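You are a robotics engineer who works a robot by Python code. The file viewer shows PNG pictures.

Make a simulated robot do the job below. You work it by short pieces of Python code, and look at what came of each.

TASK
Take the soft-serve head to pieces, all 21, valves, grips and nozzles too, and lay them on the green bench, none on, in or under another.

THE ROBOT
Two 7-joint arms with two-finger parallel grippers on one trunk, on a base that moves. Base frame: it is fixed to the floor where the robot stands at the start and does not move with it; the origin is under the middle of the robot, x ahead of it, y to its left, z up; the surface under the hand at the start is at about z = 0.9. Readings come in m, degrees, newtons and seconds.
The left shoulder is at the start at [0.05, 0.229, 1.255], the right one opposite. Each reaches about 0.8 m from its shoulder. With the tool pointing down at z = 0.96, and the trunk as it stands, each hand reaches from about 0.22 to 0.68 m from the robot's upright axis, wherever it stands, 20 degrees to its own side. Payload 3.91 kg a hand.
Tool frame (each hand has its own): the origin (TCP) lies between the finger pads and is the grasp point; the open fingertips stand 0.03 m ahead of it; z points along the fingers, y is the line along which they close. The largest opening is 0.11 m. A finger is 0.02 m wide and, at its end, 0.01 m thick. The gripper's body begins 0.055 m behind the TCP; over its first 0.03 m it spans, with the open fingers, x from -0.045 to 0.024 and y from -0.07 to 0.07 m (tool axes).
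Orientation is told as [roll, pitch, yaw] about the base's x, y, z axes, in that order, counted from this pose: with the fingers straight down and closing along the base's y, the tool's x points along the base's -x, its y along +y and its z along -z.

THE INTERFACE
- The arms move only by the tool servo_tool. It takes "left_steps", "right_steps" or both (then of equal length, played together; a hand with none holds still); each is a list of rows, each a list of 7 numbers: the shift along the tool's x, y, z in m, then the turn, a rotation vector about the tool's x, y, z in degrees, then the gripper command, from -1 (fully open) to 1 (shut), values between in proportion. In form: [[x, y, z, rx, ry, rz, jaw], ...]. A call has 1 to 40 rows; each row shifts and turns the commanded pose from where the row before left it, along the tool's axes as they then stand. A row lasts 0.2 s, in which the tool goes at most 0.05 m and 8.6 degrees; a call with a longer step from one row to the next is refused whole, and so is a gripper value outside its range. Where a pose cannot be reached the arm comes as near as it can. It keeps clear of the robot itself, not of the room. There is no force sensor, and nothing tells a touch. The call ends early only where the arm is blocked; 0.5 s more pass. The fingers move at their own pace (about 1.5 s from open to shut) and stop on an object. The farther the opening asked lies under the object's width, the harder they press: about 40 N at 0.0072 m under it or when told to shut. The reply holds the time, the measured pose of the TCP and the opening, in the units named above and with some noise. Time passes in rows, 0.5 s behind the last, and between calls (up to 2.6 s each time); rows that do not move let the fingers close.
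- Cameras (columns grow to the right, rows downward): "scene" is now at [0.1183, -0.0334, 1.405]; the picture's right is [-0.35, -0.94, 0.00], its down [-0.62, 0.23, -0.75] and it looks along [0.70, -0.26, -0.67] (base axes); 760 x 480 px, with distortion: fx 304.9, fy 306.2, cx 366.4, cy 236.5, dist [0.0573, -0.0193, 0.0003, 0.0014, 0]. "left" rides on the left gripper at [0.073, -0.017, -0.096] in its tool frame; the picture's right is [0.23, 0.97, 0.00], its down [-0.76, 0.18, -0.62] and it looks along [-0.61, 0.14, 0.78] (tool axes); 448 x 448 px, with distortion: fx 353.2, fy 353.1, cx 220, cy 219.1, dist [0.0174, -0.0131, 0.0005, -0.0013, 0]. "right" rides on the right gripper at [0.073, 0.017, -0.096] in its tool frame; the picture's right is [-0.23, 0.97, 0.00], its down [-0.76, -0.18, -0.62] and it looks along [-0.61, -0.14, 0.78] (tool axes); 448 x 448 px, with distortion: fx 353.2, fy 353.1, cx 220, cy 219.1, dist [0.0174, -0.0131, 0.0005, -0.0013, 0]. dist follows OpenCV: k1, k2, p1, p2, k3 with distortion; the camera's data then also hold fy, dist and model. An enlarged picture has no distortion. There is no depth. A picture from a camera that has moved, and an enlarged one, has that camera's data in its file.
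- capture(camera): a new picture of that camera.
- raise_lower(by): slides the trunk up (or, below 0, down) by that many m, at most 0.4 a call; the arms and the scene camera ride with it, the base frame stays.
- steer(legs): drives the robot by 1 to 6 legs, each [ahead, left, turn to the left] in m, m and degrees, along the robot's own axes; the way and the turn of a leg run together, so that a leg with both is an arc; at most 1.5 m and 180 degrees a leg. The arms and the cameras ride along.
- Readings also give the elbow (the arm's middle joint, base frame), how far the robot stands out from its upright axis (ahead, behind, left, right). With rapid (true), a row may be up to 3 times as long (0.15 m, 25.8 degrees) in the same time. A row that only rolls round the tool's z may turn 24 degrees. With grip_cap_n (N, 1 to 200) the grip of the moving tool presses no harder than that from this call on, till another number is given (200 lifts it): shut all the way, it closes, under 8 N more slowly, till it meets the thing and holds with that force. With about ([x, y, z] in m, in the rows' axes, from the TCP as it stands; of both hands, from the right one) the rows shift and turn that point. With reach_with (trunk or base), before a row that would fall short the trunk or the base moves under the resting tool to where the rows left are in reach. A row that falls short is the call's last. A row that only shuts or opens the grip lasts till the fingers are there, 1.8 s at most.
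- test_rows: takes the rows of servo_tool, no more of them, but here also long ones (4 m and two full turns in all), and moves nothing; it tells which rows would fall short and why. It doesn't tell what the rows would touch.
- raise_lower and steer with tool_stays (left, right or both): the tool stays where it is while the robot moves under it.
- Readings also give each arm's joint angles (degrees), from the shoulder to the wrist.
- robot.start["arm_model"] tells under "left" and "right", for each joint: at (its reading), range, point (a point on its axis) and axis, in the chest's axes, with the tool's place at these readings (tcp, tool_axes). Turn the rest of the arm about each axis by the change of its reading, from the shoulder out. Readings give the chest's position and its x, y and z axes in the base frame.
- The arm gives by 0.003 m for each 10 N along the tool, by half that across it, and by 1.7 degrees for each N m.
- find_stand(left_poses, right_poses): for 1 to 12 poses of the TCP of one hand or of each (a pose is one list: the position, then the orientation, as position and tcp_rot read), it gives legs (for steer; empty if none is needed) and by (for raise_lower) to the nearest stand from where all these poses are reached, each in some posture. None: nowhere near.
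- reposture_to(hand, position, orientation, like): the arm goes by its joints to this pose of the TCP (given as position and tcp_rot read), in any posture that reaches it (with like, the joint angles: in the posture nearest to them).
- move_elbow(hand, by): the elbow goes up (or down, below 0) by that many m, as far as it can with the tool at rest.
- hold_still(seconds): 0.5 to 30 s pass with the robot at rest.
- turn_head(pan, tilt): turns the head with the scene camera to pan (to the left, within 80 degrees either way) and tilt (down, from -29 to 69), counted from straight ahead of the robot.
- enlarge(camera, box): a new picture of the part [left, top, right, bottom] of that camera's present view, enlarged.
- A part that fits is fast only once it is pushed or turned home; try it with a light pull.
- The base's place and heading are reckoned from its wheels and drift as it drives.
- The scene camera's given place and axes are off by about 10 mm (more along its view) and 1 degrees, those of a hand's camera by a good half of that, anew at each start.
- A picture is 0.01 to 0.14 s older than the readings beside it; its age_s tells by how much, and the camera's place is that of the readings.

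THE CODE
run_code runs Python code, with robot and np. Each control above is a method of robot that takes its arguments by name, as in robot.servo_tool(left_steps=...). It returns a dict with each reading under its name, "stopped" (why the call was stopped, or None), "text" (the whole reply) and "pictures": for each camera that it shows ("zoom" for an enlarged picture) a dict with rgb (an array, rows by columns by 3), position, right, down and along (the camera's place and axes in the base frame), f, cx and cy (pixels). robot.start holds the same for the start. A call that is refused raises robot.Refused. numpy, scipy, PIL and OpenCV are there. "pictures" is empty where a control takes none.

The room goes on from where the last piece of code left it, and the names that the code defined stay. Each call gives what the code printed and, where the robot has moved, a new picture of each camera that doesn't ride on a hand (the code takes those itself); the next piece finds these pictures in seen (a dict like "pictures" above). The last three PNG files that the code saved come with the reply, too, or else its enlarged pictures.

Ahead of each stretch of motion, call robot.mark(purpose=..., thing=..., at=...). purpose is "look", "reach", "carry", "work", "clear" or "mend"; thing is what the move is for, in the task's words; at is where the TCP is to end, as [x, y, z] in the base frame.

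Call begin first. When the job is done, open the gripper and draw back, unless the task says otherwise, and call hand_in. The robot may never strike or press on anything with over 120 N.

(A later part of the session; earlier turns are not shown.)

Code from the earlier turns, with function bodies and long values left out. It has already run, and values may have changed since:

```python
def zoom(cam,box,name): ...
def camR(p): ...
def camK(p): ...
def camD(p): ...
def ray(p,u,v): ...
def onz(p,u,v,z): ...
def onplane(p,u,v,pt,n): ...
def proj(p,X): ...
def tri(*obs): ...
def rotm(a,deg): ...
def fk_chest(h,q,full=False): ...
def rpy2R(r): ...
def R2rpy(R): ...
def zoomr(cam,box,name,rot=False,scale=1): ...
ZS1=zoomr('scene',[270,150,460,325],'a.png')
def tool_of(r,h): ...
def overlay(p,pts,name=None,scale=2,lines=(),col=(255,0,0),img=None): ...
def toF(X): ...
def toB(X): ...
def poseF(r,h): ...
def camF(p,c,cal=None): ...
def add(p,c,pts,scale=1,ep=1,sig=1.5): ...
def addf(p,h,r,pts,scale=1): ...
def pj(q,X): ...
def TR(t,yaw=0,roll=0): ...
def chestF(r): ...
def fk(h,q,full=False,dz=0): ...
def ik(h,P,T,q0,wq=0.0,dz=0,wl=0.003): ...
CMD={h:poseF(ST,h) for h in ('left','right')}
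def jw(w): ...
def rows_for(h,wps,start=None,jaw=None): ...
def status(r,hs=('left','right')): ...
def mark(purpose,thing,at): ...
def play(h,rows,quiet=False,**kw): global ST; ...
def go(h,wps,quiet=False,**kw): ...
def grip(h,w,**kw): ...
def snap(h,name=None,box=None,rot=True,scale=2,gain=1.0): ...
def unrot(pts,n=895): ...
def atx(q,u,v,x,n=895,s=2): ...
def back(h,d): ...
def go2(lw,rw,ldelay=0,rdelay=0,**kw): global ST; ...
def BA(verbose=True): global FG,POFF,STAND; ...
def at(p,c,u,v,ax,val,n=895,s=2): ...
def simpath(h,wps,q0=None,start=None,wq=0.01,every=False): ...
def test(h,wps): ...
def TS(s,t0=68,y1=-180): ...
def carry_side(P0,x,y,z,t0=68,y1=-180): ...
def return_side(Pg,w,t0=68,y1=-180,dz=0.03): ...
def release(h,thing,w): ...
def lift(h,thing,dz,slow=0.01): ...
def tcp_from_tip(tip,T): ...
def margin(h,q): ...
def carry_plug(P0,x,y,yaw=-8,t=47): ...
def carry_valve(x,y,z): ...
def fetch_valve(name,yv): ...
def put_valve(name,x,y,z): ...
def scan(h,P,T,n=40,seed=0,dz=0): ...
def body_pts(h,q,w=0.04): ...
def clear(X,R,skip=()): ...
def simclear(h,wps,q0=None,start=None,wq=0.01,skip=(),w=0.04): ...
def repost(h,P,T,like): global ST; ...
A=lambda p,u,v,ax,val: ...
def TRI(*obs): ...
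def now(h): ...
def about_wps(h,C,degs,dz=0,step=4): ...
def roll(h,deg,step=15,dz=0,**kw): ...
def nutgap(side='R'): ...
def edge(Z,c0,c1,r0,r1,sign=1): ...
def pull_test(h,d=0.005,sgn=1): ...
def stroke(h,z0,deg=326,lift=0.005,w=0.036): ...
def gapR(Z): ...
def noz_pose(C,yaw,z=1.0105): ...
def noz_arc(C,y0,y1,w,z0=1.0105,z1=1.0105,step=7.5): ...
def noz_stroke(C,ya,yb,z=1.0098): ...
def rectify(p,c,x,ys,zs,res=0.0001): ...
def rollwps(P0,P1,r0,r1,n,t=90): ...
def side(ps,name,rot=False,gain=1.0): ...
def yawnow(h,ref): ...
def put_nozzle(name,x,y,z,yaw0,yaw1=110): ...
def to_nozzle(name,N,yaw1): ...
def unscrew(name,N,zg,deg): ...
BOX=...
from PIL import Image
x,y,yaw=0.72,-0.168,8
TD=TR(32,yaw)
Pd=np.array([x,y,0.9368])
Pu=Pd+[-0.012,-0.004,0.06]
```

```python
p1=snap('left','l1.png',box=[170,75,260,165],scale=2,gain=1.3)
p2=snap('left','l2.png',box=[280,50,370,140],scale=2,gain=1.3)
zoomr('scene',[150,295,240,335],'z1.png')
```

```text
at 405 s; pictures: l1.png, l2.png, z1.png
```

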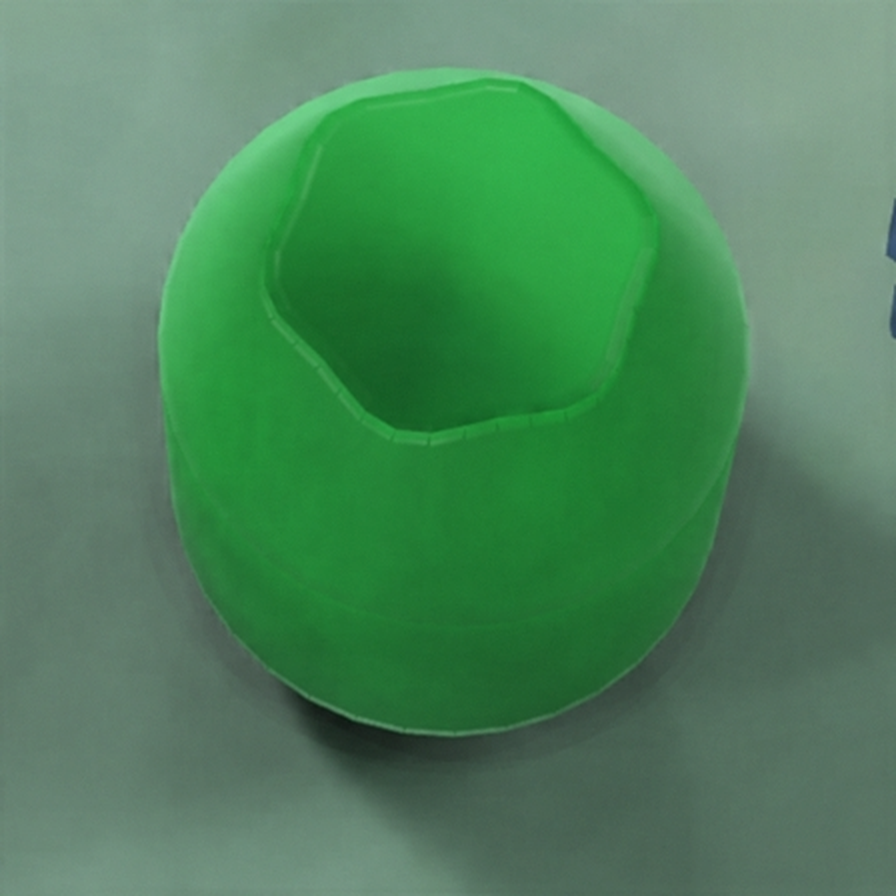

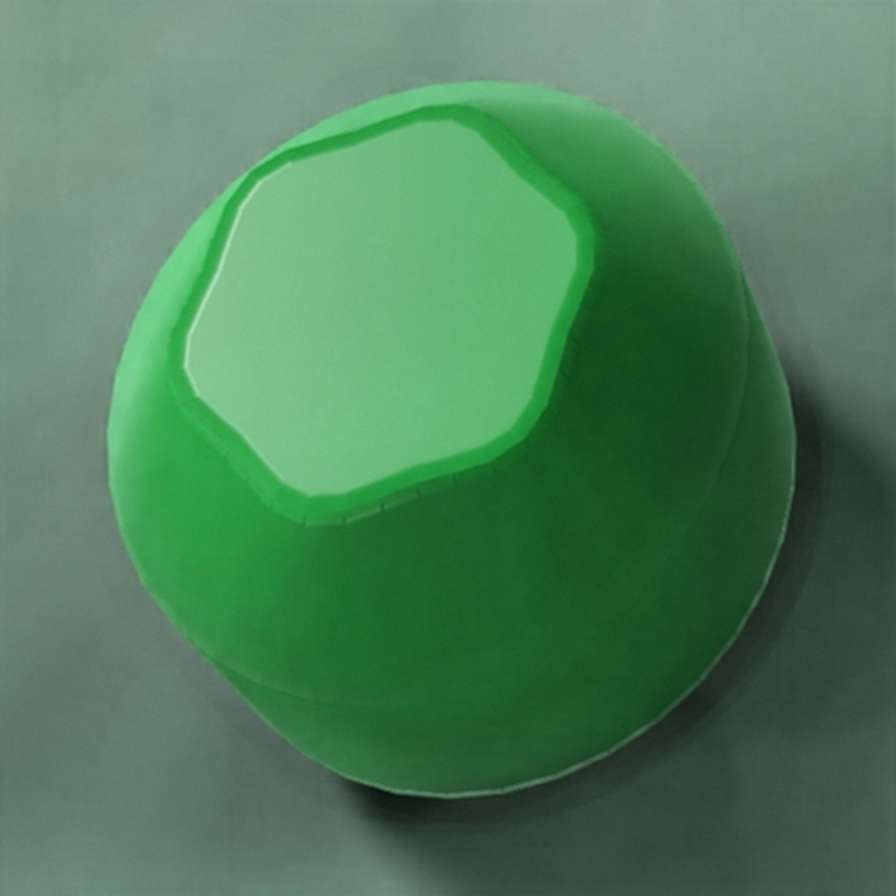

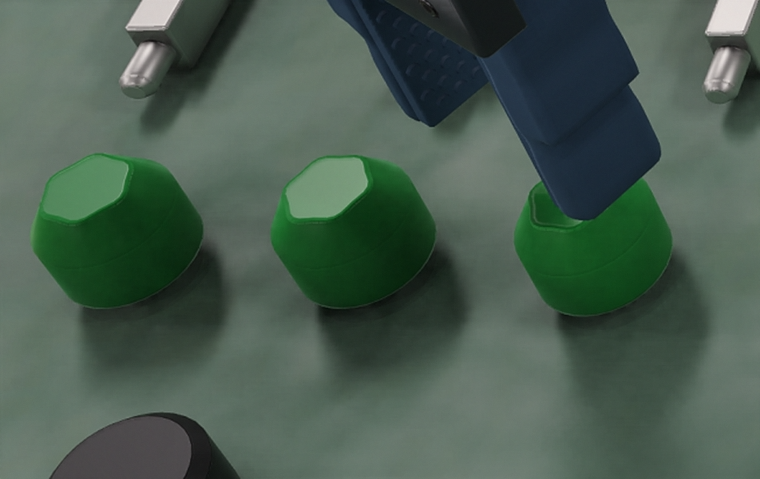

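```python
BOX['tray2']=([0.67,-0.18,0.9],[0.785,0.03,0.918])
for Pl,Tl in [(np.array([0.655,-0.215,1.09]),TR(25,70)),(np.array([0.665,-0.23,1.09]),TR(28,80))]:
    wps=[(np.array([0.695,-0.19,1.05]),TR(30,30),0.02,0.03,7),(Pl,Tl,0.02,0.03,7)]
    simclear('right',wps,w=0.02);test('right',wps)
    print('cam',Pl+Tl@np.array([0.073,0.017,-0.096]),Tl@np.array([-0.61,-0.14,0.78]))
```

```text
[ 0.695 -0.19   1.05 ] [ 74.  23. -62.  52.  69. -68.  -8.] err 0.0 margin 43 clear 0.031 posts elb [ 0.33 -0.34  1.18]
[ 0.655 -0.215  1.09 ] [ 82.  25. -64.  43.  89. -85. -55.] err 0.0 margin 30 clear 0.076 posts elb [ 0.33 -0.34  1.22]
10 every row is in reach
cam [ 0.6025 -0.3095  1.1462] [ 0.4334  0.7814 -0.4491]
[ 0.695 -0.19   1.05 ] [ 74.  23. -62.  52.  69. -68.  -8.] err 0.0 margin 43 clear 0.031 posts elb [ 0.33 -0.34  1.18]
[ 0.665 -0.23   1.09 ] [ 86.  17. -61.  20.  90. -89. -78.] err 0.0 margin 18 clear 0.077 posts elb [ 0.35 -0.3   1.24]
12 every row is in reach
cam [ 0.6292 -0.3349  1.1405] [ 0.295   0.8667 -0.4023]
at 405 s; pictures: scene
```

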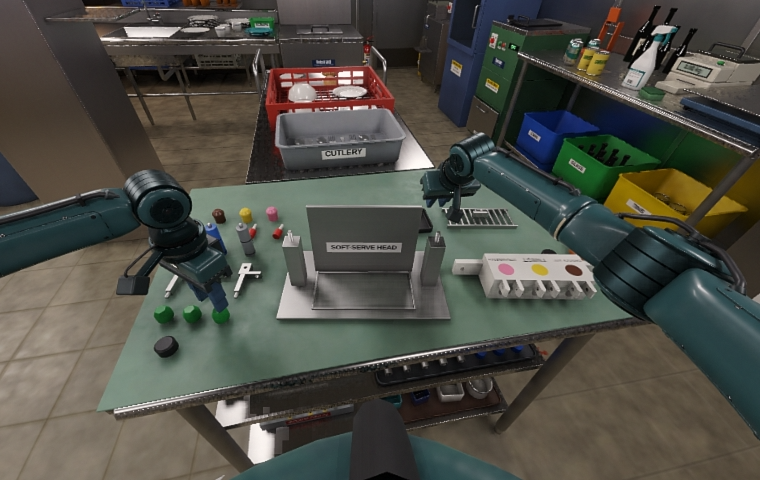

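```python
Pl,Tl=np.array([0.63,-0.215,1.09]),TR(20,85)
wps=[(np.array([0.69,-0.19,1.05]),TR(28,30),0.02,0.03,7),(Pl,Tl,0.02,0.03,8)]
simclear('right',wps,w=0.02);r=test('right',wps)
print('cam',Pl+Tl@np.array([0.073,0.017,-0.096]),Tl@np.array([-0.61,-0.14,0.78]))
if 'every row' in r['text']:
    mark('look','soft-serve head stand',Pl)
    go('right',wps)
    pr=snap('right','r1.png',gain=1.2)
```

```text
[ 0.69 -0.19  1.05] [ 75.  23. -63.  52.  69. -70.  -7.] err 0.0 margin 43 clear 0.03 posts elb [ 0.33 -0.34  1.19]
[ 0.63  -0.215  1.09 ] [ 84.  26. -70.  45.  92. -91. -67.] err 0.0 margin 24 clear 0.071 posts elb [ 0.33 -0.35  1.23]
11 every row is in reach
cam [ 0.6042 -0.3146  1.1552] [ 0.2127  0.8246 -0.5243]
t 407.7 right P [ 0.6318 -0.2167  1.0901] err mm [ 1.8 -1.7  0.1] rot err [-0.1 -0.1 -0.3] w 0.0201 q [79.9, 23.7, -58.0, 44.8, 81.8, -94.7, -66.9] elb [ 0.34 -0.34  1.21]
at 408 s; pictures: scene, r1.png
```

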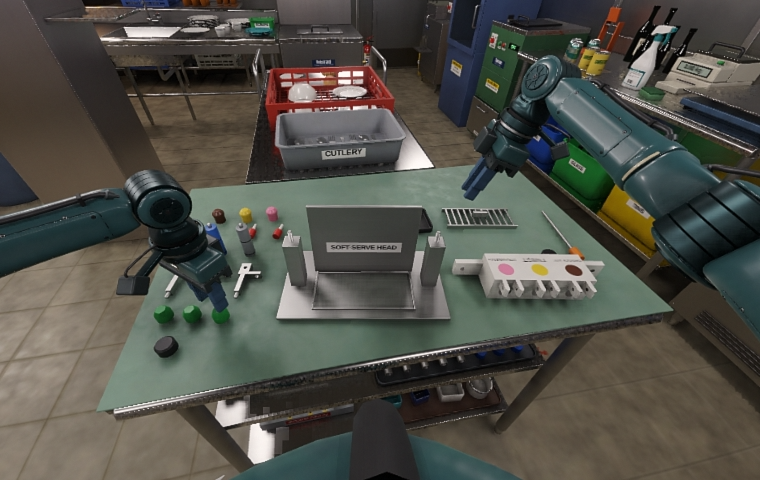

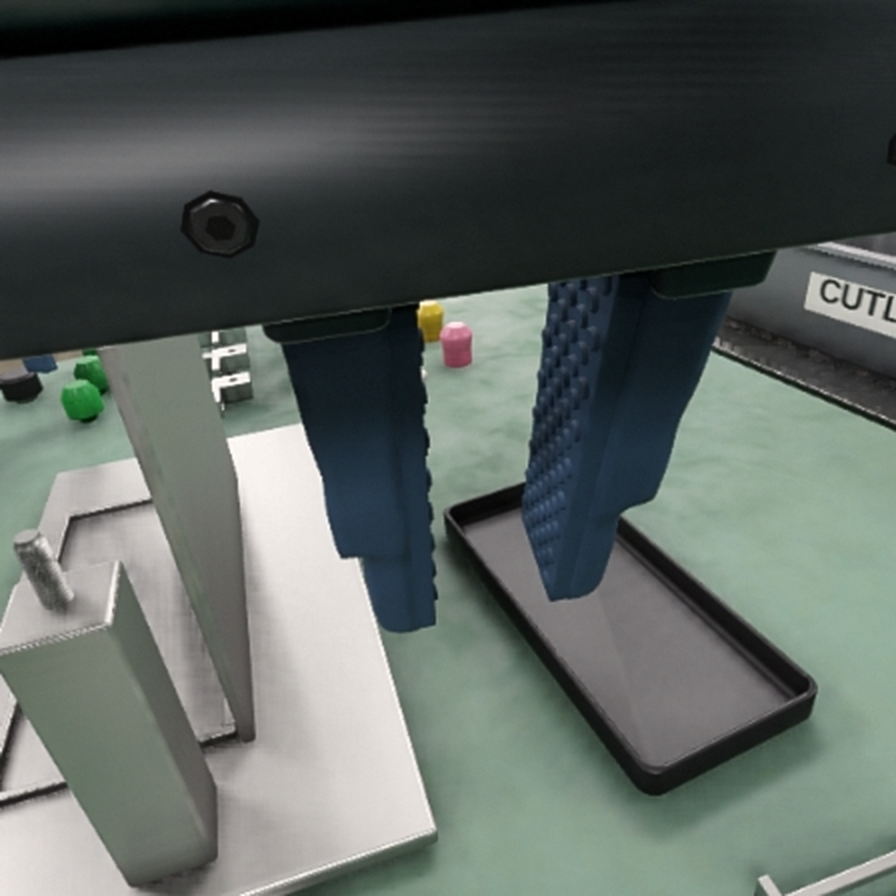

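```python
import os,glob
print(os.getcwd(),sorted(glob.glob('*.png'),key=os.path.getmtime))
pics=[]
for k,v in list(globals().items()):
    if isinstance(v,dict) and 'rgb' in v: pics.append((k,v['rgb'].shape,np.round(v['position'],2),(v.get('r') or {}).get('t') if isinstance(v.get('r'),dict) else None))
    elif isinstance(v,dict) and isinstance(v.get('pictures'),dict) and v['pictures']: print('reply',k,list(v['pictures']),v.get('t'))
for p_ in pics: print(p_)
s0=robot.start['pictures']['scene']['rgb']
Image.fromarray(s0).resize((1520,960),Image.LANCZOS).save('s0.png')
```

```text
/workdir/runs/start0 ['z0.png', 'leftz.png', 'rightz.png', 'right.png', 'leftf.png', 'rightf.png', 'left.png', 'c.png', 'd.png', 'e.png', 'b.png', 'a.png', 'sc.png', 'z3.png', 'r2.png', 'z2.png', 'l1.png', 'l2.png', 'z1.png', 'r1.png']
('p', (448, 448, 3), array([ 0.26, -0.25,  0.94]), 320.5)
('Z1', (479, 760, 3), array([ 0.12, -0.03,  1.4 ]), None)
('Z2', (479, 760, 3), array([ 0.12, -0.03,  1.4 ]), None)
('Z3', (479, 760, 3), array([ 0.12, -0.03,  1.4 ]), None)
('S0', (480, 760, 3), array([ 0.12, -0.03,  1.4 ]), None)
('L0', (448, 448, 3), array([ 0.21, -0.06,  1.46]), None)
('R0', (448, 448, 3), array([ 0.24, -0.37,  1.1 ]), None)
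('Z0', (479, 760, 3), array([ 0.12, -0.03,  1.4 ]), None)
('S1', (480, 760, 3), array([ 0.14, -0.11,  1.4 ]), None)
('L1', (448, 448, 3), array([ 0.19, -0.2 ,  1.46]), None)
('R1', (448, 448, 3), array([ 0.07, -0.49,  1.1 ]), None)
('ZS1', (479, 760, 3), array([ 0.14, -0.11,  1.4 ]), None)
('ZL1', (448, 448, 3), array([ 0.19, -0.2 ,  1.46]), None)
('ZL1b', (448, 448, 3), array([ 0.19, -0.2 ,  1.46]), None)
('p2', (448, 448, 3), array([0.49, 0.04, 1.08]), 404.8)
('q', (479, 760, 3), array([0.12, 0.  , 1.41]), None)
('L2', (448, 448, 3), array([ 0.34, -0.16,  1.26]), 5.0)
('L3', (448, 448, 3), array([ 0.38, -0.18,  1.23]), 7.6)
('L4', (448, 448, 3), array([ 0.38, -0.18,  1.26]), 8.5)
('L5', (448, 448, 3), array([ 0.73, -0.03,  0.99]), 12.0)
('L6', (448, 448, 3), array([ 0.72, -0.03,  0.95]), 13.2)
('L6f', (448, 448, 3), array([ 0.72, -0.03,  0.95]), None)
('L7', (448, 448, 3), array([ 0.72, -0.03,  0.95]), 13.7)
('L8', (448, 448, 3), array([ 0.33, -0.3 ,  1.22]), 33.1)
('L9', (448, 448, 3), array([ 0.33, -0.3 ,  1.27]), 35.2)
('R2', (448, 448, 3), array([ 0.37, -0.48,  1.26]), 39.9)
('R2z', (448, 448, 3), array([ 0.37, -0.48,  1.26]), 39.9)
('ZS2', (479, 760, 3), array([ 0.14, -0.11,  1.41]), None)
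('L10', (448, 448, 3), array([ 0.59, -0.09,  1.3 ]), 46.0)
('R3', (448, 448, 3), array([ 0.38, -0.46,  1.21]), 46.0)
('R4', (448, 448, 3), array([ 0.37, -0.46,  1.21]), 47.8)
('R5', (448, 448, 3), array([ 0.29, -0.63,  1.21]), 50.6)
('L11', (448, 448, 3), array([ 0.56, -0.15,  1.26]), 58.0)
('L12', (448, 448, 3), array([ 0.56, -0.15,  1.32]), 60.5)
('L13', (448, 448, 3), array([ 0.53, -0.21,  1.26]), 71.5)
('L14', (448, 448, 3), array([ 0.5 , -0.27,  1.26]), 85.3)
('L15', (448, 448, 3), array([ 0.55, -0.25,  1.29]), 97.8)
('ZS3', (479, 760, 3), array([ 0.14, -0.11,  1.41]), None)
('L16', (448, 448, 3), array([ 0.44, -0.21,  1.26]), 125.5)
('ZV', (479, 760, 3), array([ 0.14, -0.11,  1.4 ]), None)
('ZV2', (479, 760, 3), array([ 0.14, -0.11,  1.4 ]), None)
('L17', (448, 448, 3), array([ 0.38, -0.03,  1.11]), 165.7)
('L17z', (448, 448, 3), array([ 0.38, -0.03,  1.11]), 165.7)
('L18', (448, 448, 3), array([ 0.33, -0.11,  1.09]), 168.6)
('L18z', (448, 448, 3), array([ 0.33, -0.11,  1.09]), 168.6)
('ZT', (479, 760, 3), array([ 0.14, -0.11,  1.4 ]), None)
('R6', (448, 448, 3), array([ 0.47, -0.34,  1.21]), 177.2)
('R7', (448, 448, 3), array([ 0.47, -0.34,  1.17]), 179.7)
('R8', (448, 448, 3), array([ 0.38, -0.45,  1.17]), 183.8)
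('R9', (448, 448, 3), array([ 0.52, -0.42,  1.17]), 186.5)
('Zn', (479, 760, 3), array([ 0.14, -0.11,  1.41]), None)
('Z', (479, 760, 3), array([ 0.14, -0.11,  1.4 ]), None)
('Zn2', (479, 760, 3), array([ 0.14, -0.11,  1.41]), None)
('Zn3', (479, 760, 3), array([ 0.14, -0.11,  1.4 ]), None)
('ZN', (479, 760, 3), array([ 0.14, -0.11,  1.41]), None)
('L19z', (448, 448, 3), array([ 0.35, -0.11,  1.09]), 239.6)
('L20', (448, 448, 3), array([ 0.61, -0.23,  1.21]), 243.1)
('L21', (448, 448, 3), array([ 0.57, -0.24,  1.17]), 248.3)
('ZL', (479, 760, 3), array([ 0.14, -0.11,  1.4 ]), None)
('R10', (448, 448, 3), array([ 0.38, -0.11,  1.08]), 291.3)
('R11', (448, 448, 3), array([ 0.42, -0.13,  1.08]), 292.4)
('R12', (448, 448, 3), array([ 0.42, -0.13,  1.09]), 294.7)
('R13', (448, 448, 3), array([ 0.32, -0.12,  1.11]), 298.0)
('ZH', (479, 760, 3), array([ 0.14, -0.11,  1.41]), None)
('R14', (448, 448, 3), array([ 0.25, -0.26,  0.95]), 304.7)
('R15', (448, 448, 3), array([ 0.26, -0.26,  0.95]), 305.9)
('L22', (448, 448, 3), array([ 0.49, -0.24,  1.16]), 313.2)
('La', (448, 448, 3), array([ 0.49, -0.24,  1.13]), 315.0)
('Lb', (448, 448, 3), array([ 0.44, -0.24,  1.13]), 318.8)
('Zb', (479, 760, 3), array([ 0.14, -0.11,  1.41]), None)
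('Lc', (448, 448, 3), array([ 0.44, -0.24,  1.14]), 319.5)
('Zc', (479, 760, 3), array([ 0.14, -0.11,  1.41]), None)
('Zd', (479, 760, 3), array([ 0.14, -0.11,  1.4 ]), None)
('pz', (479, 760, 3), array([ 0.14, -0.11,  1.4 ]), None)
('L23', (448, 448, 3), array([ 0.45, -0.3 ,  1.16]), 331.7)
('L24', (448, 448, 3), array([ 0.47, -0.31,  1.16]), 348.8)
('ZH2', (479, 760, 3), array([ 0.14, -0.11,  1.41]), None)
('R16', (448, 448, 3), array([ 0.29, -0.69,  1.07]), 366.0)
('ZP', (479, 760, 3), array([ 0.14, -0.12,  1.41]), None)
('za', (448, 448, 3), array([ 0.46, -0.59,  0.97]), None)
('zb', (448, 448, 3), array([ 0.46, -0.59,  0.97]), None)
('R17', (448, 448, 3), array([ 0.35, -0.2 ,  1.01]), 372.8)
('R18', (448, 448, 3), array([ 0.37, -0.21,  1.03]), 376.3)
('L25', (448, 448, 3), array([0.49, 0.04, 1.08]), 376.3)
('ZT2', (479, 760, 3), array([ 0.14, -0.11,  1.4 ]), None)
('R19', (448, 448, 3), array([ 0.31, -0.28,  1.02]), 386.6)
('pr', (448, 448, 3), array([ 0.43, -0.61,  1.16]), 407.7)
('ps', (480, 760, 3), array([ 0.14, -0.11,  1.4 ]), None)
('pl', (448, 448, 3), array([0.49, 0.04, 1.08]), 404.8)
('p1', (448, 448, 3), array([0.49, 0.04, 1.08]), 404.8)
at 408 s; pictures: s0.png
```

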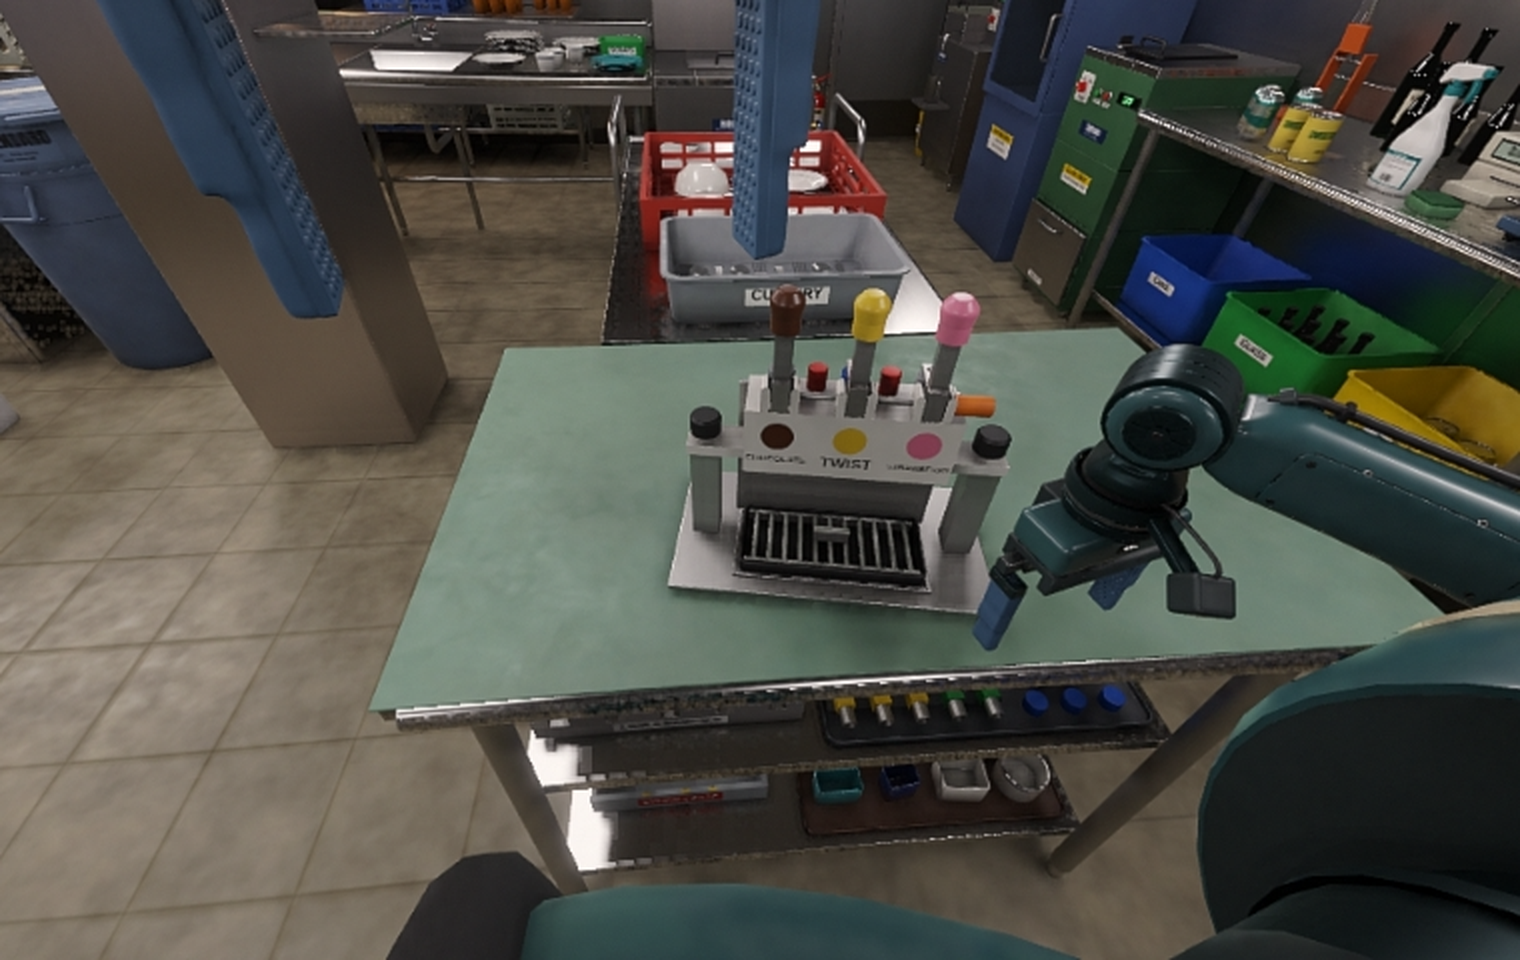

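```python
def sheet(names,name,rot=()):
    ims=[]
    for n_ in names:
        im=Image.fromarray(globals()[n_]['rgb'])
        if n_ in rot: im=im.rotate(180)
        ims.append(im)
    W=Image.new('RGB',(1520,480*((len(ims)+1)//2)))
    for i,im in enumerate(ims): W.paste(im,(760*(i%2),480*(i//2)))
    W.save(name)
sheet(['Z0','ZS1','ZS2','ZS3'],'a1.png')
sheet(['ZH','Zb','ZH2','ZV'],'a2.png')
names=['L10','L11','L20','R12','L22','L23']
W=Image.new('RGB',(448*3,448*2))
for i,n_ in enumerate(names): W.paste(Image.fromarray(globals()[n_]['rgb']).rotate(180),(448*(i%3),448*(i//3)))
W.save('a3.png')
```

```text
at 408 s; pictures: a1.png, a2.png, a3.png
```

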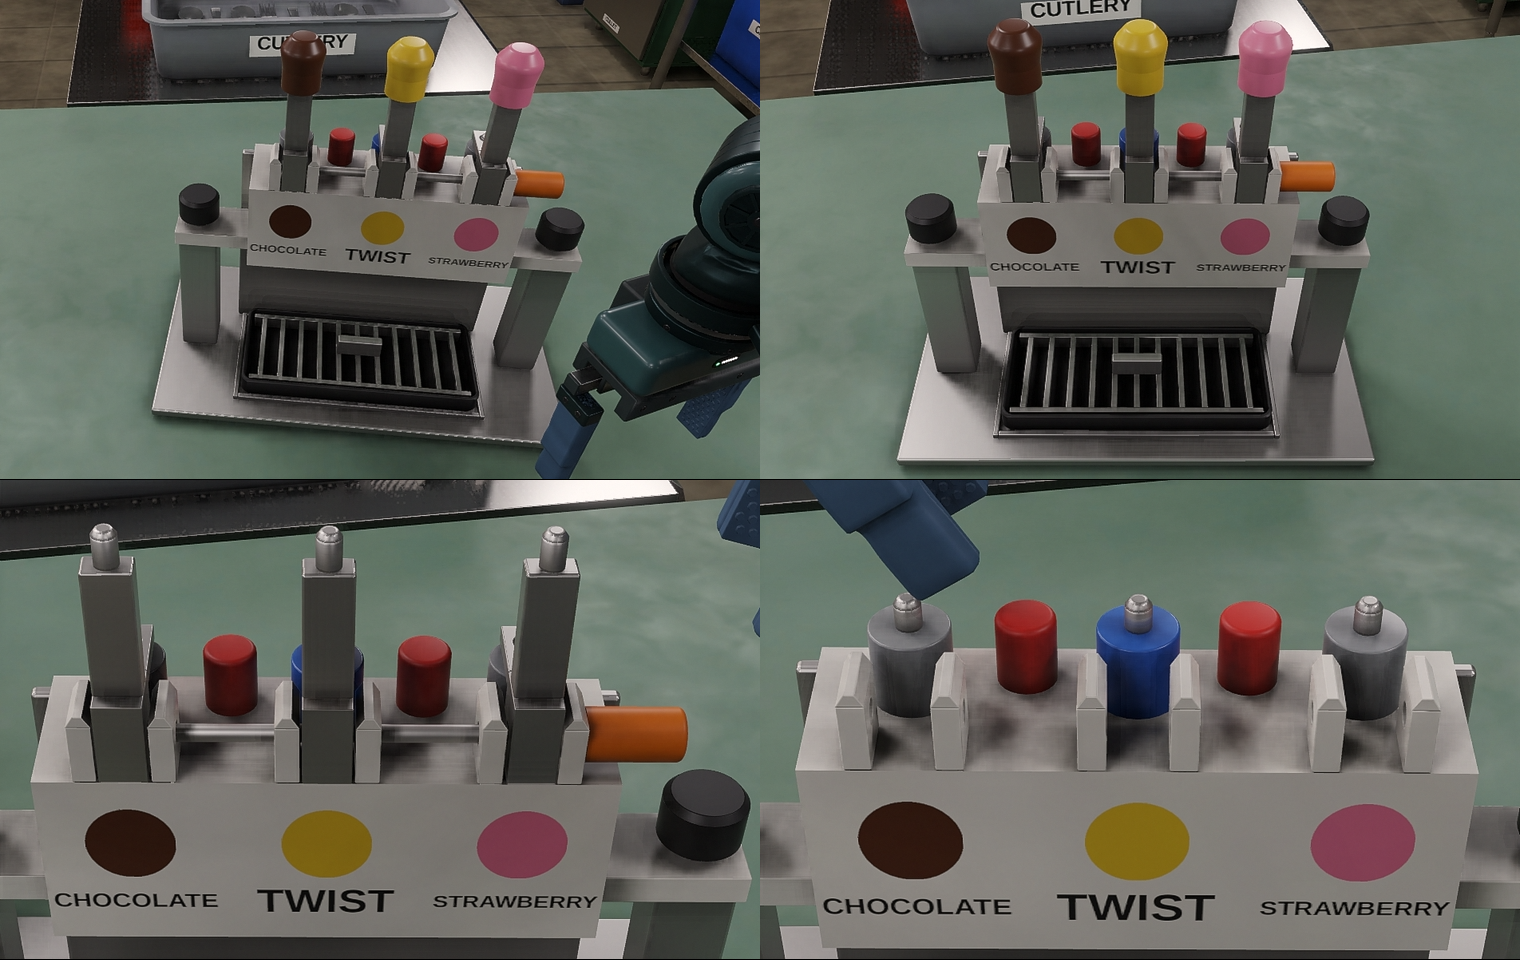

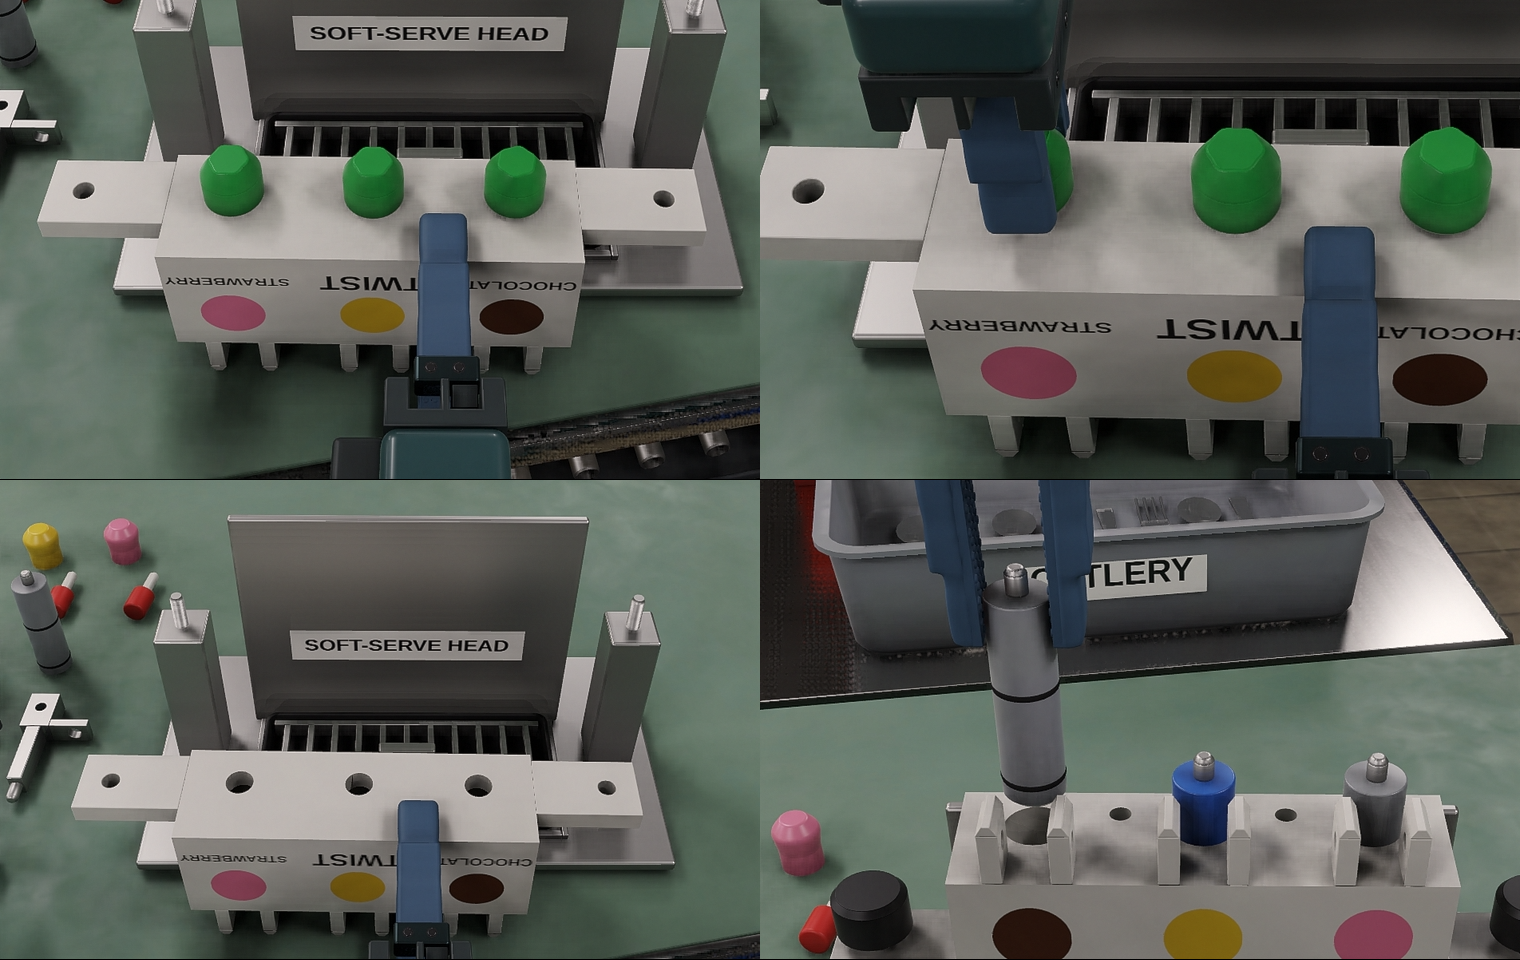

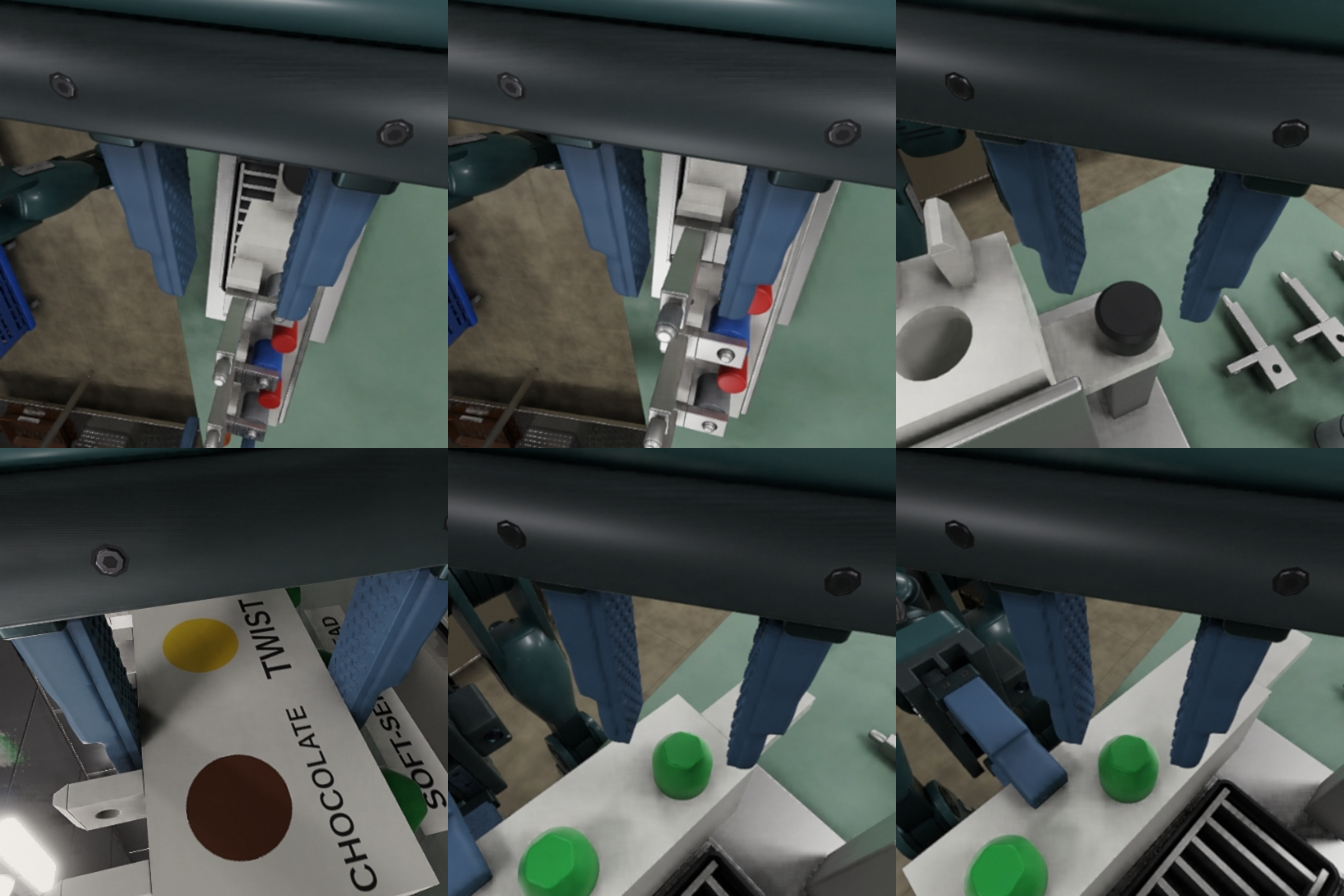

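```python
import cv2
def ortho(p_,z,x0=0.40,x1=0.68,y0=-0.22,y1=0.22,res=0.0004):
    q=camF(p_,'scene')
    xs=np.arange(x1,x0,-res);ys=np.arange(y1,y0,-res)
    X,Y=np.meshgrid(xs,ys,indexing='ij');D=np.stack([X,Y,np.full_like(X,z)],-1)-q['position']
    a=D@q['along'];u=q['cx']+q['f']*(D@q['right'])/a;v=q['cy']+q['f']*(D@q['down'])/a
    return cv2.remap(q['rgb'],u.astype(np.float32),v.astype(np.float32),cv2.INTER_CUBIC)
pn=robot.enlarge(camera='scene',box=[230,150,500,330])['pictures']['zoom']
A=ortho(ZS1,0.909);B=ortho(pn,0.909)
ga=cv2.cvtColor(A,cv2.COLOR_RGB2GRAY);gb=cv2.cvtColor(B,cv2.COLOR_RGB2GRAY)
Image.fromarray(np.dstack([ga,gb,gb])).save('a1.png')
print(ZS1['position'],pn['position'])
```

```text
[ 0.1373 -0.1142  1.4047] [ 0.1374 -0.1142  1.4044]
at 408 s; pictures: a1.png
```

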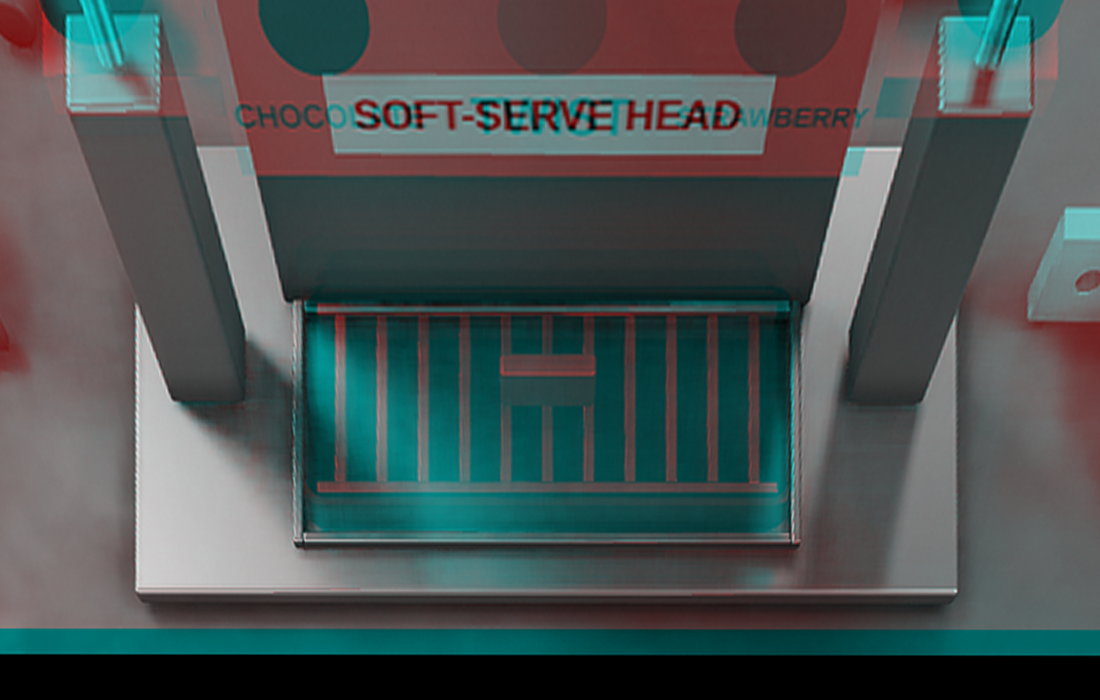

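```python
print(at(pr,'right',247,742,2,0.909), at(pr,'right',254,740,2,0.909), at(pr,'right',240,742,2,0.909))
TP=TR(20,90);Pp=tcp_from_tip([0.558,-0.015,1.066],TP)
wps=[(np.array([0.59,-0.15,1.125]),TR(20,88),0.03,0.03,7),(Pp+[0,-0.02,0.05],TP,0.03,0.03,7)]
simclear('right',wps+[(Pp,TP,0.03,0.01,5)],w=0.03);r=test('right',wps+[(Pp,TP,0.03,0.01,5)])
```

```text
[ 0.5574 -0.1034  0.909 ] [ 0.5602 -0.1034  0.909 ] [ 0.5547 -0.1024  0.909 ]
[ 0.59  -0.15   1.125] [ 85.  27. -69.  63.  93. -92. -53.] err 0.0 margin 21 clear 0.025 back elb [ 0.33 -0.36  1.24]
[ 0.558 -0.045  1.144] [ 91.  20. -79.  68. 100. -86. -41.] err 0.0 margin 25 clear 0.013 back elb [ 0.35 -0.32  1.27]
[ 0.558 -0.025  1.094] [ 88.  18. -83.  68.  99. -80. -41.] err 0.0 margin 30 clear 0.013 posts elb [ 0.35 -0.31  1.25]
13 every row is in reach
at 408 s; pictures: scene
```

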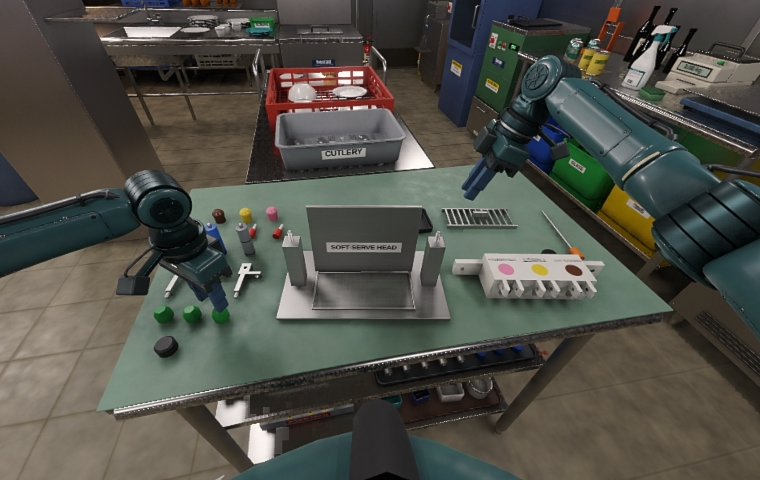

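```python
Pp=tcp_from_tip([0.556,-0.015,1.068],TP)
mark('reach','back plate of the soft-serve head',Pp)
go('right',[(np.array([0.585,-0.15,1.135]),TR(20,88),0.03,0.03,7),(Pp+[0,-0.02,0.045],TP,0.03,0.03,7)])
now('right')
pr=snap('right','r1.png',gain=1.2)
```

```text
t 409.8 right P [ 0.557  -0.0469  1.1404] err mm [ 1.  -1.6 -0.8] rot err [-0.2 -0.2 -0.8] w 0.0301 q [80.4, 16.5, -60.0, 69.8, 83.9, -96.6, -39.4] elb [ 0.35 -0.3   1.22]
right now [ 0.5565 -0.0461  1.142 ] err [ 0.5 -0.8  0.9] [-0.2 -0.1 -0.8]
at 410 s; pictures: scene, r1.png
```

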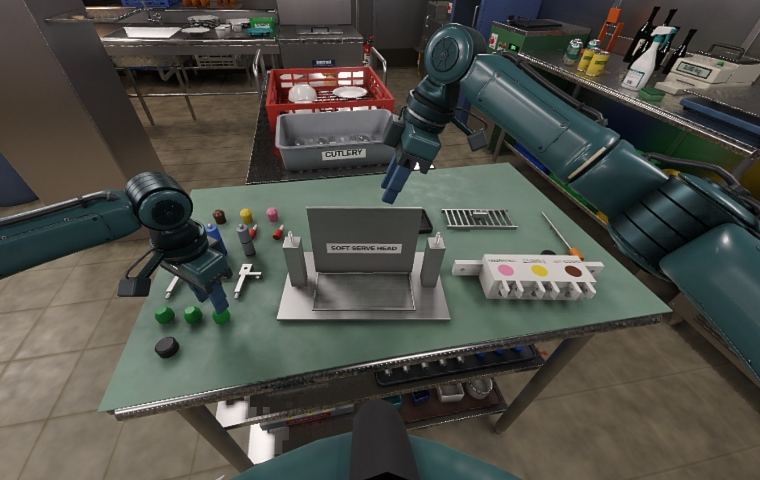

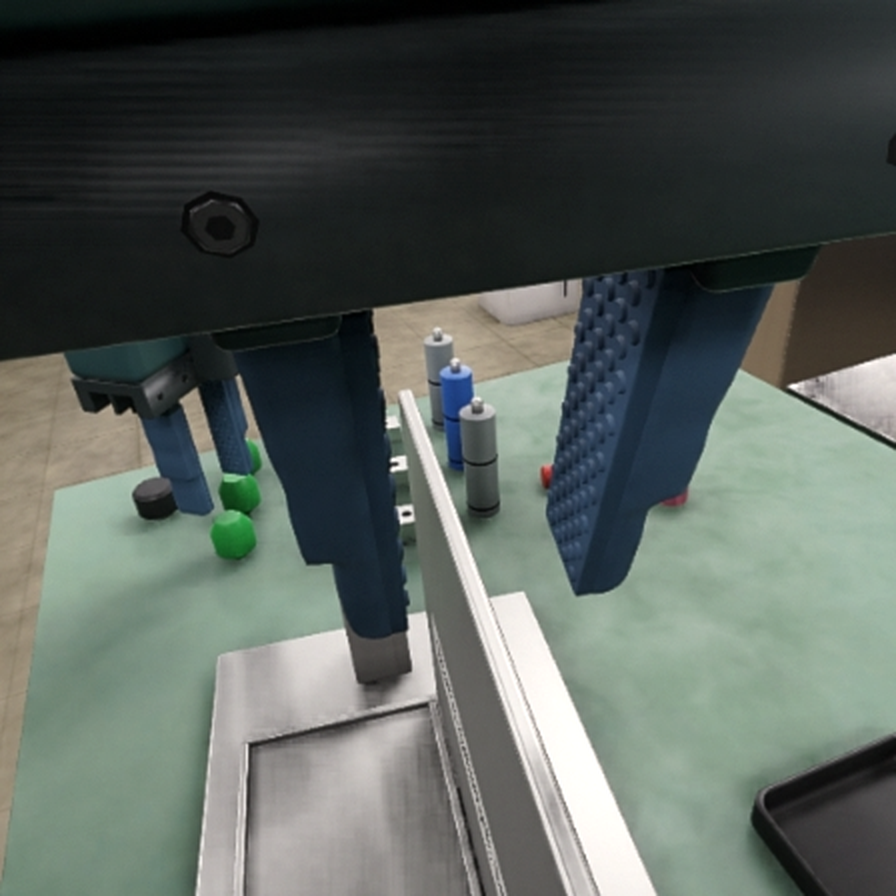

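```python
for uv in [(406,394),(480,611),(575,880)]: print(at(pr,'right',*uv,2,1.09))
Pp=tcp_from_tip([0.557,-0.015,1.068],TP)
go('right',[(Pp+[0,-0.005,0.014],TP,0.026,0.016,5),(Pp,TP,0.024,0.008,5)])
now('right')
pr=snap('right','r1.png',gain=1.2)
```

```text
[0.5586 0.0904 1.09  ]
[ 0.5574 -0.0242  1.09  ]
[ 0.5572 -0.085   1.09  ]
t 411.2 right P [ 0.5595 -0.025   1.0977] err mm [2.5 0.3 1.5] rot err [-0.3 -0.1 -0.3] w 0.0241 q [76.6, 13.6, -61.9, 67.3, 80.8, -92.2, -41.0] elb [ 0.35 -0.28  1.2 ]
right now [ 0.5602 -0.0251  1.0957] err [ 3.2  0.1 -0.5] [-0.2  0.  -0.2]
at 411 s; pictures: scene, r1.png
```

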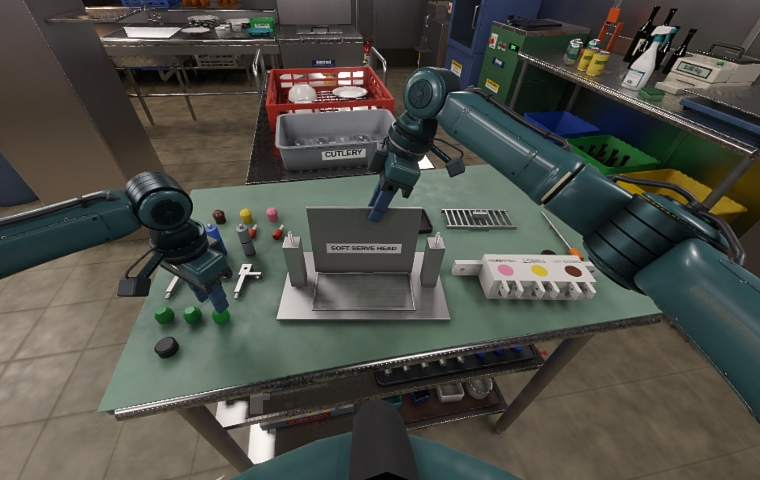

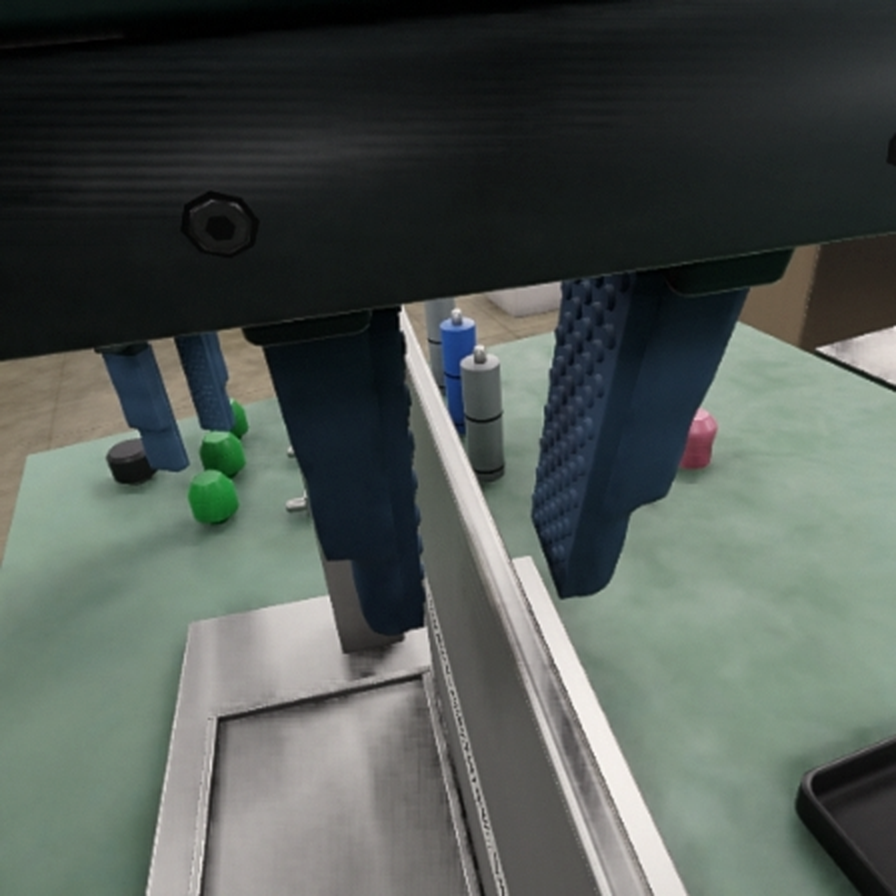

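```python
print(at(pr,'right',497,570,2,1.09),at(pr,'right',635,880,2,1.09))
Pp2=Pp+[-0.002,0,0]
go('right',[(Pp2,TP,0.012,0.002,5)],quiet=True)
grip('right',0,grip_cap_n=8)
now('right')
za=robot.enlarge(camera='scene',box=[290,190,440,285])['pictures']['zoom']
mark('work','back plate of the soft-serve head',Pp2+[0,0,0.008])
go('right',[(Pp2+[0,0,0.008],TP,0,0.0015,5)])
now('right')
zb=robot.enlarge(camera='scene',box=[290,190,440,285])['pictures']['zoom']
W=Image.new('RGB',(1520,480));W.paste(Image.fromarray(za['rgb']),(0,0));W.paste(Image.fromarray(zb['rgb']),(760,0));W.save('a1.png')
print(za['position'],zb['position'])
```

```text
[ 0.5563 -0.0423  1.09  ] [ 0.5575 -0.0875  1.09  ]
t 413.1 right P [ 0.5585 -0.0255  1.0965] err mm [ 3.5 -0.2  0.3] rot err [-0.1 -0.3 -0.4] w 0.0061 q [76.3, 14.1, -61.7, 68.2, 80.8, -92.0, -40.5] elb [ 0.35 -0.29  1.19]
right now [ 0.5595 -0.025   1.097 ] err [4.5 0.2 0.8] [-0.  -0.3 -0.5]
t 414.6 right P [ 0.5598 -0.0257  1.0998] err mm [ 4.8 -0.4 -4.4] rot err [-0.3 -0.1 -0.2] w 0.006 q [76.7, 13.8, -61.6, 68.0, 80.9, -92.6, -40.5] elb [ 0.35 -0.29  1.2 ]
right now [ 0.5598 -0.0249  1.0997] err [ 4.8  0.4 -4.5] [-0.2 -0.1 -0.3]
[ 0.1381 -0.1145  1.4068] [ 0.1387 -0.1151  1.4067]
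at 415 s; pictures: scene, a1.png
```

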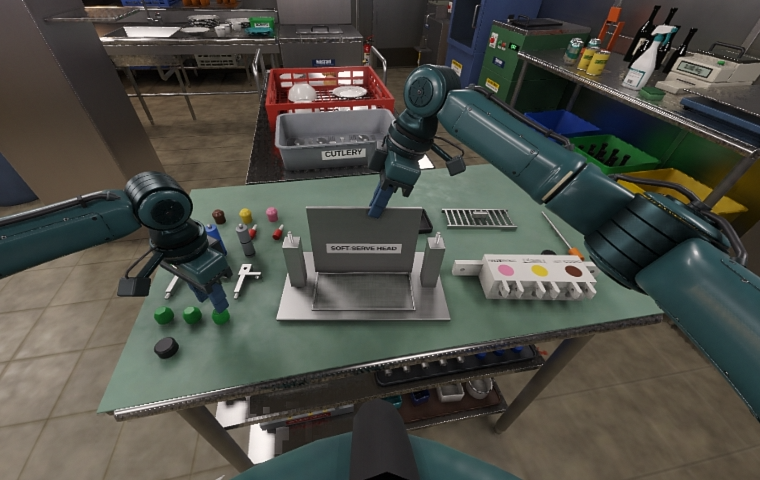

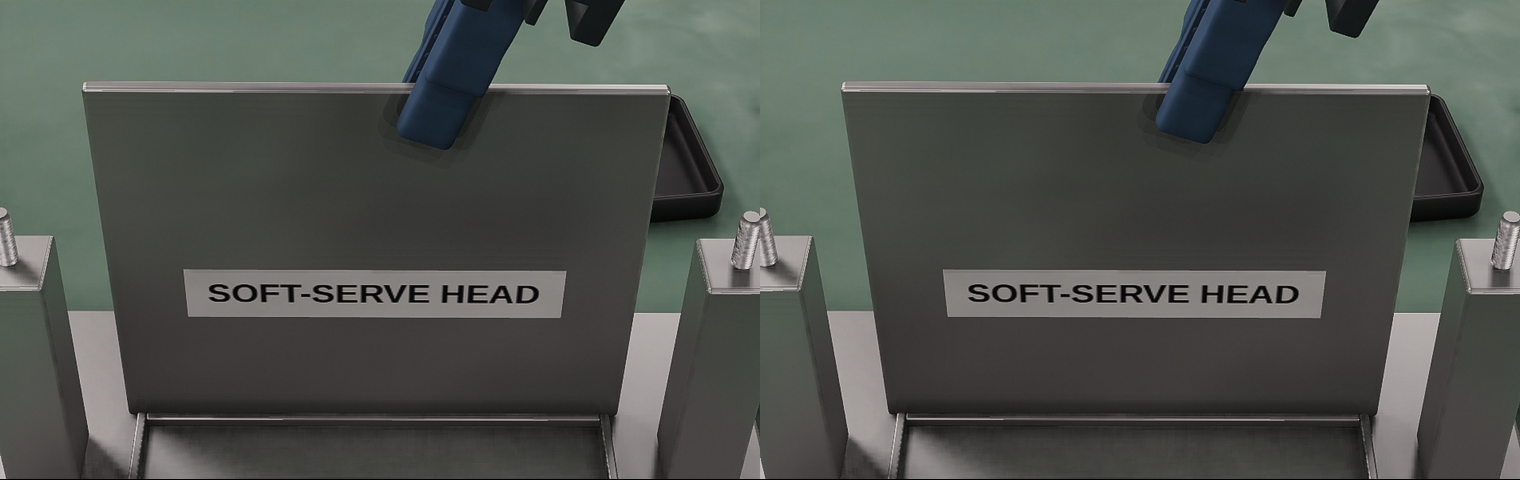

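```python
BOX['valves']=([0.605,0.25,0.9],[0.635,0.41,0.995])
wr=[(Pp2+[0.002,-0.02,0.06],TP,0.04,0.02,7),(np.array([0.50,-0.16,1.18]),TR(20,70),0.06,0.04,8),(np.array([0.36,-0.42,1.16]),TR(20,20),0.08,0.045,8)]
TL=CMD['left'][1]
wl=[(np.array([0.44,0.275,1.04]),TL,0.05,0.02,7),(np.array([0.34,0.42,1.14]),TL,0.08,0.025,7)]
simclear('right',wr,w=0.05);simclear('left',wl,w=0.06)
test('right',wr);test('left',wl)
```

```text
[ 0.557 -0.045  1.156] [ 88.  19. -72.  68.  95. -91. -40.] err 0.0 margin 23 clear 0.031 back elb [ 0.35 -0.31  1.25]
[ 0.5  -0.16  1.18] [ 95.  45. -79.  95. 101. -85. -18.] err 0.0 margin 26 clear 0.042 back elb [ 0.28 -0.43  1.28]
[ 0.36 -0.42  1.16] [ 93.  98. -76. 120.  97. -84.   3.] err 0.0 margin 24 clear 0.112 posts elb [ 0.02 -0.54  1.26]
[0.44  0.275 1.04 ] [ 81.  60. -84. 108.  85. -90.  18.] err 0.0 margin 25 clear 0.071 bench elb [0.23 0.49 1.23]
[0.34 0.42 1.14] [  93.   90.  -79.  117.   97. -103.   -2.] err 0.0 margin 12 clear 0.117 posts elb [0.07 0.54 1.26]
14 every row is in reach
12 every row is in reach
at 415 s; pictures: scene
```

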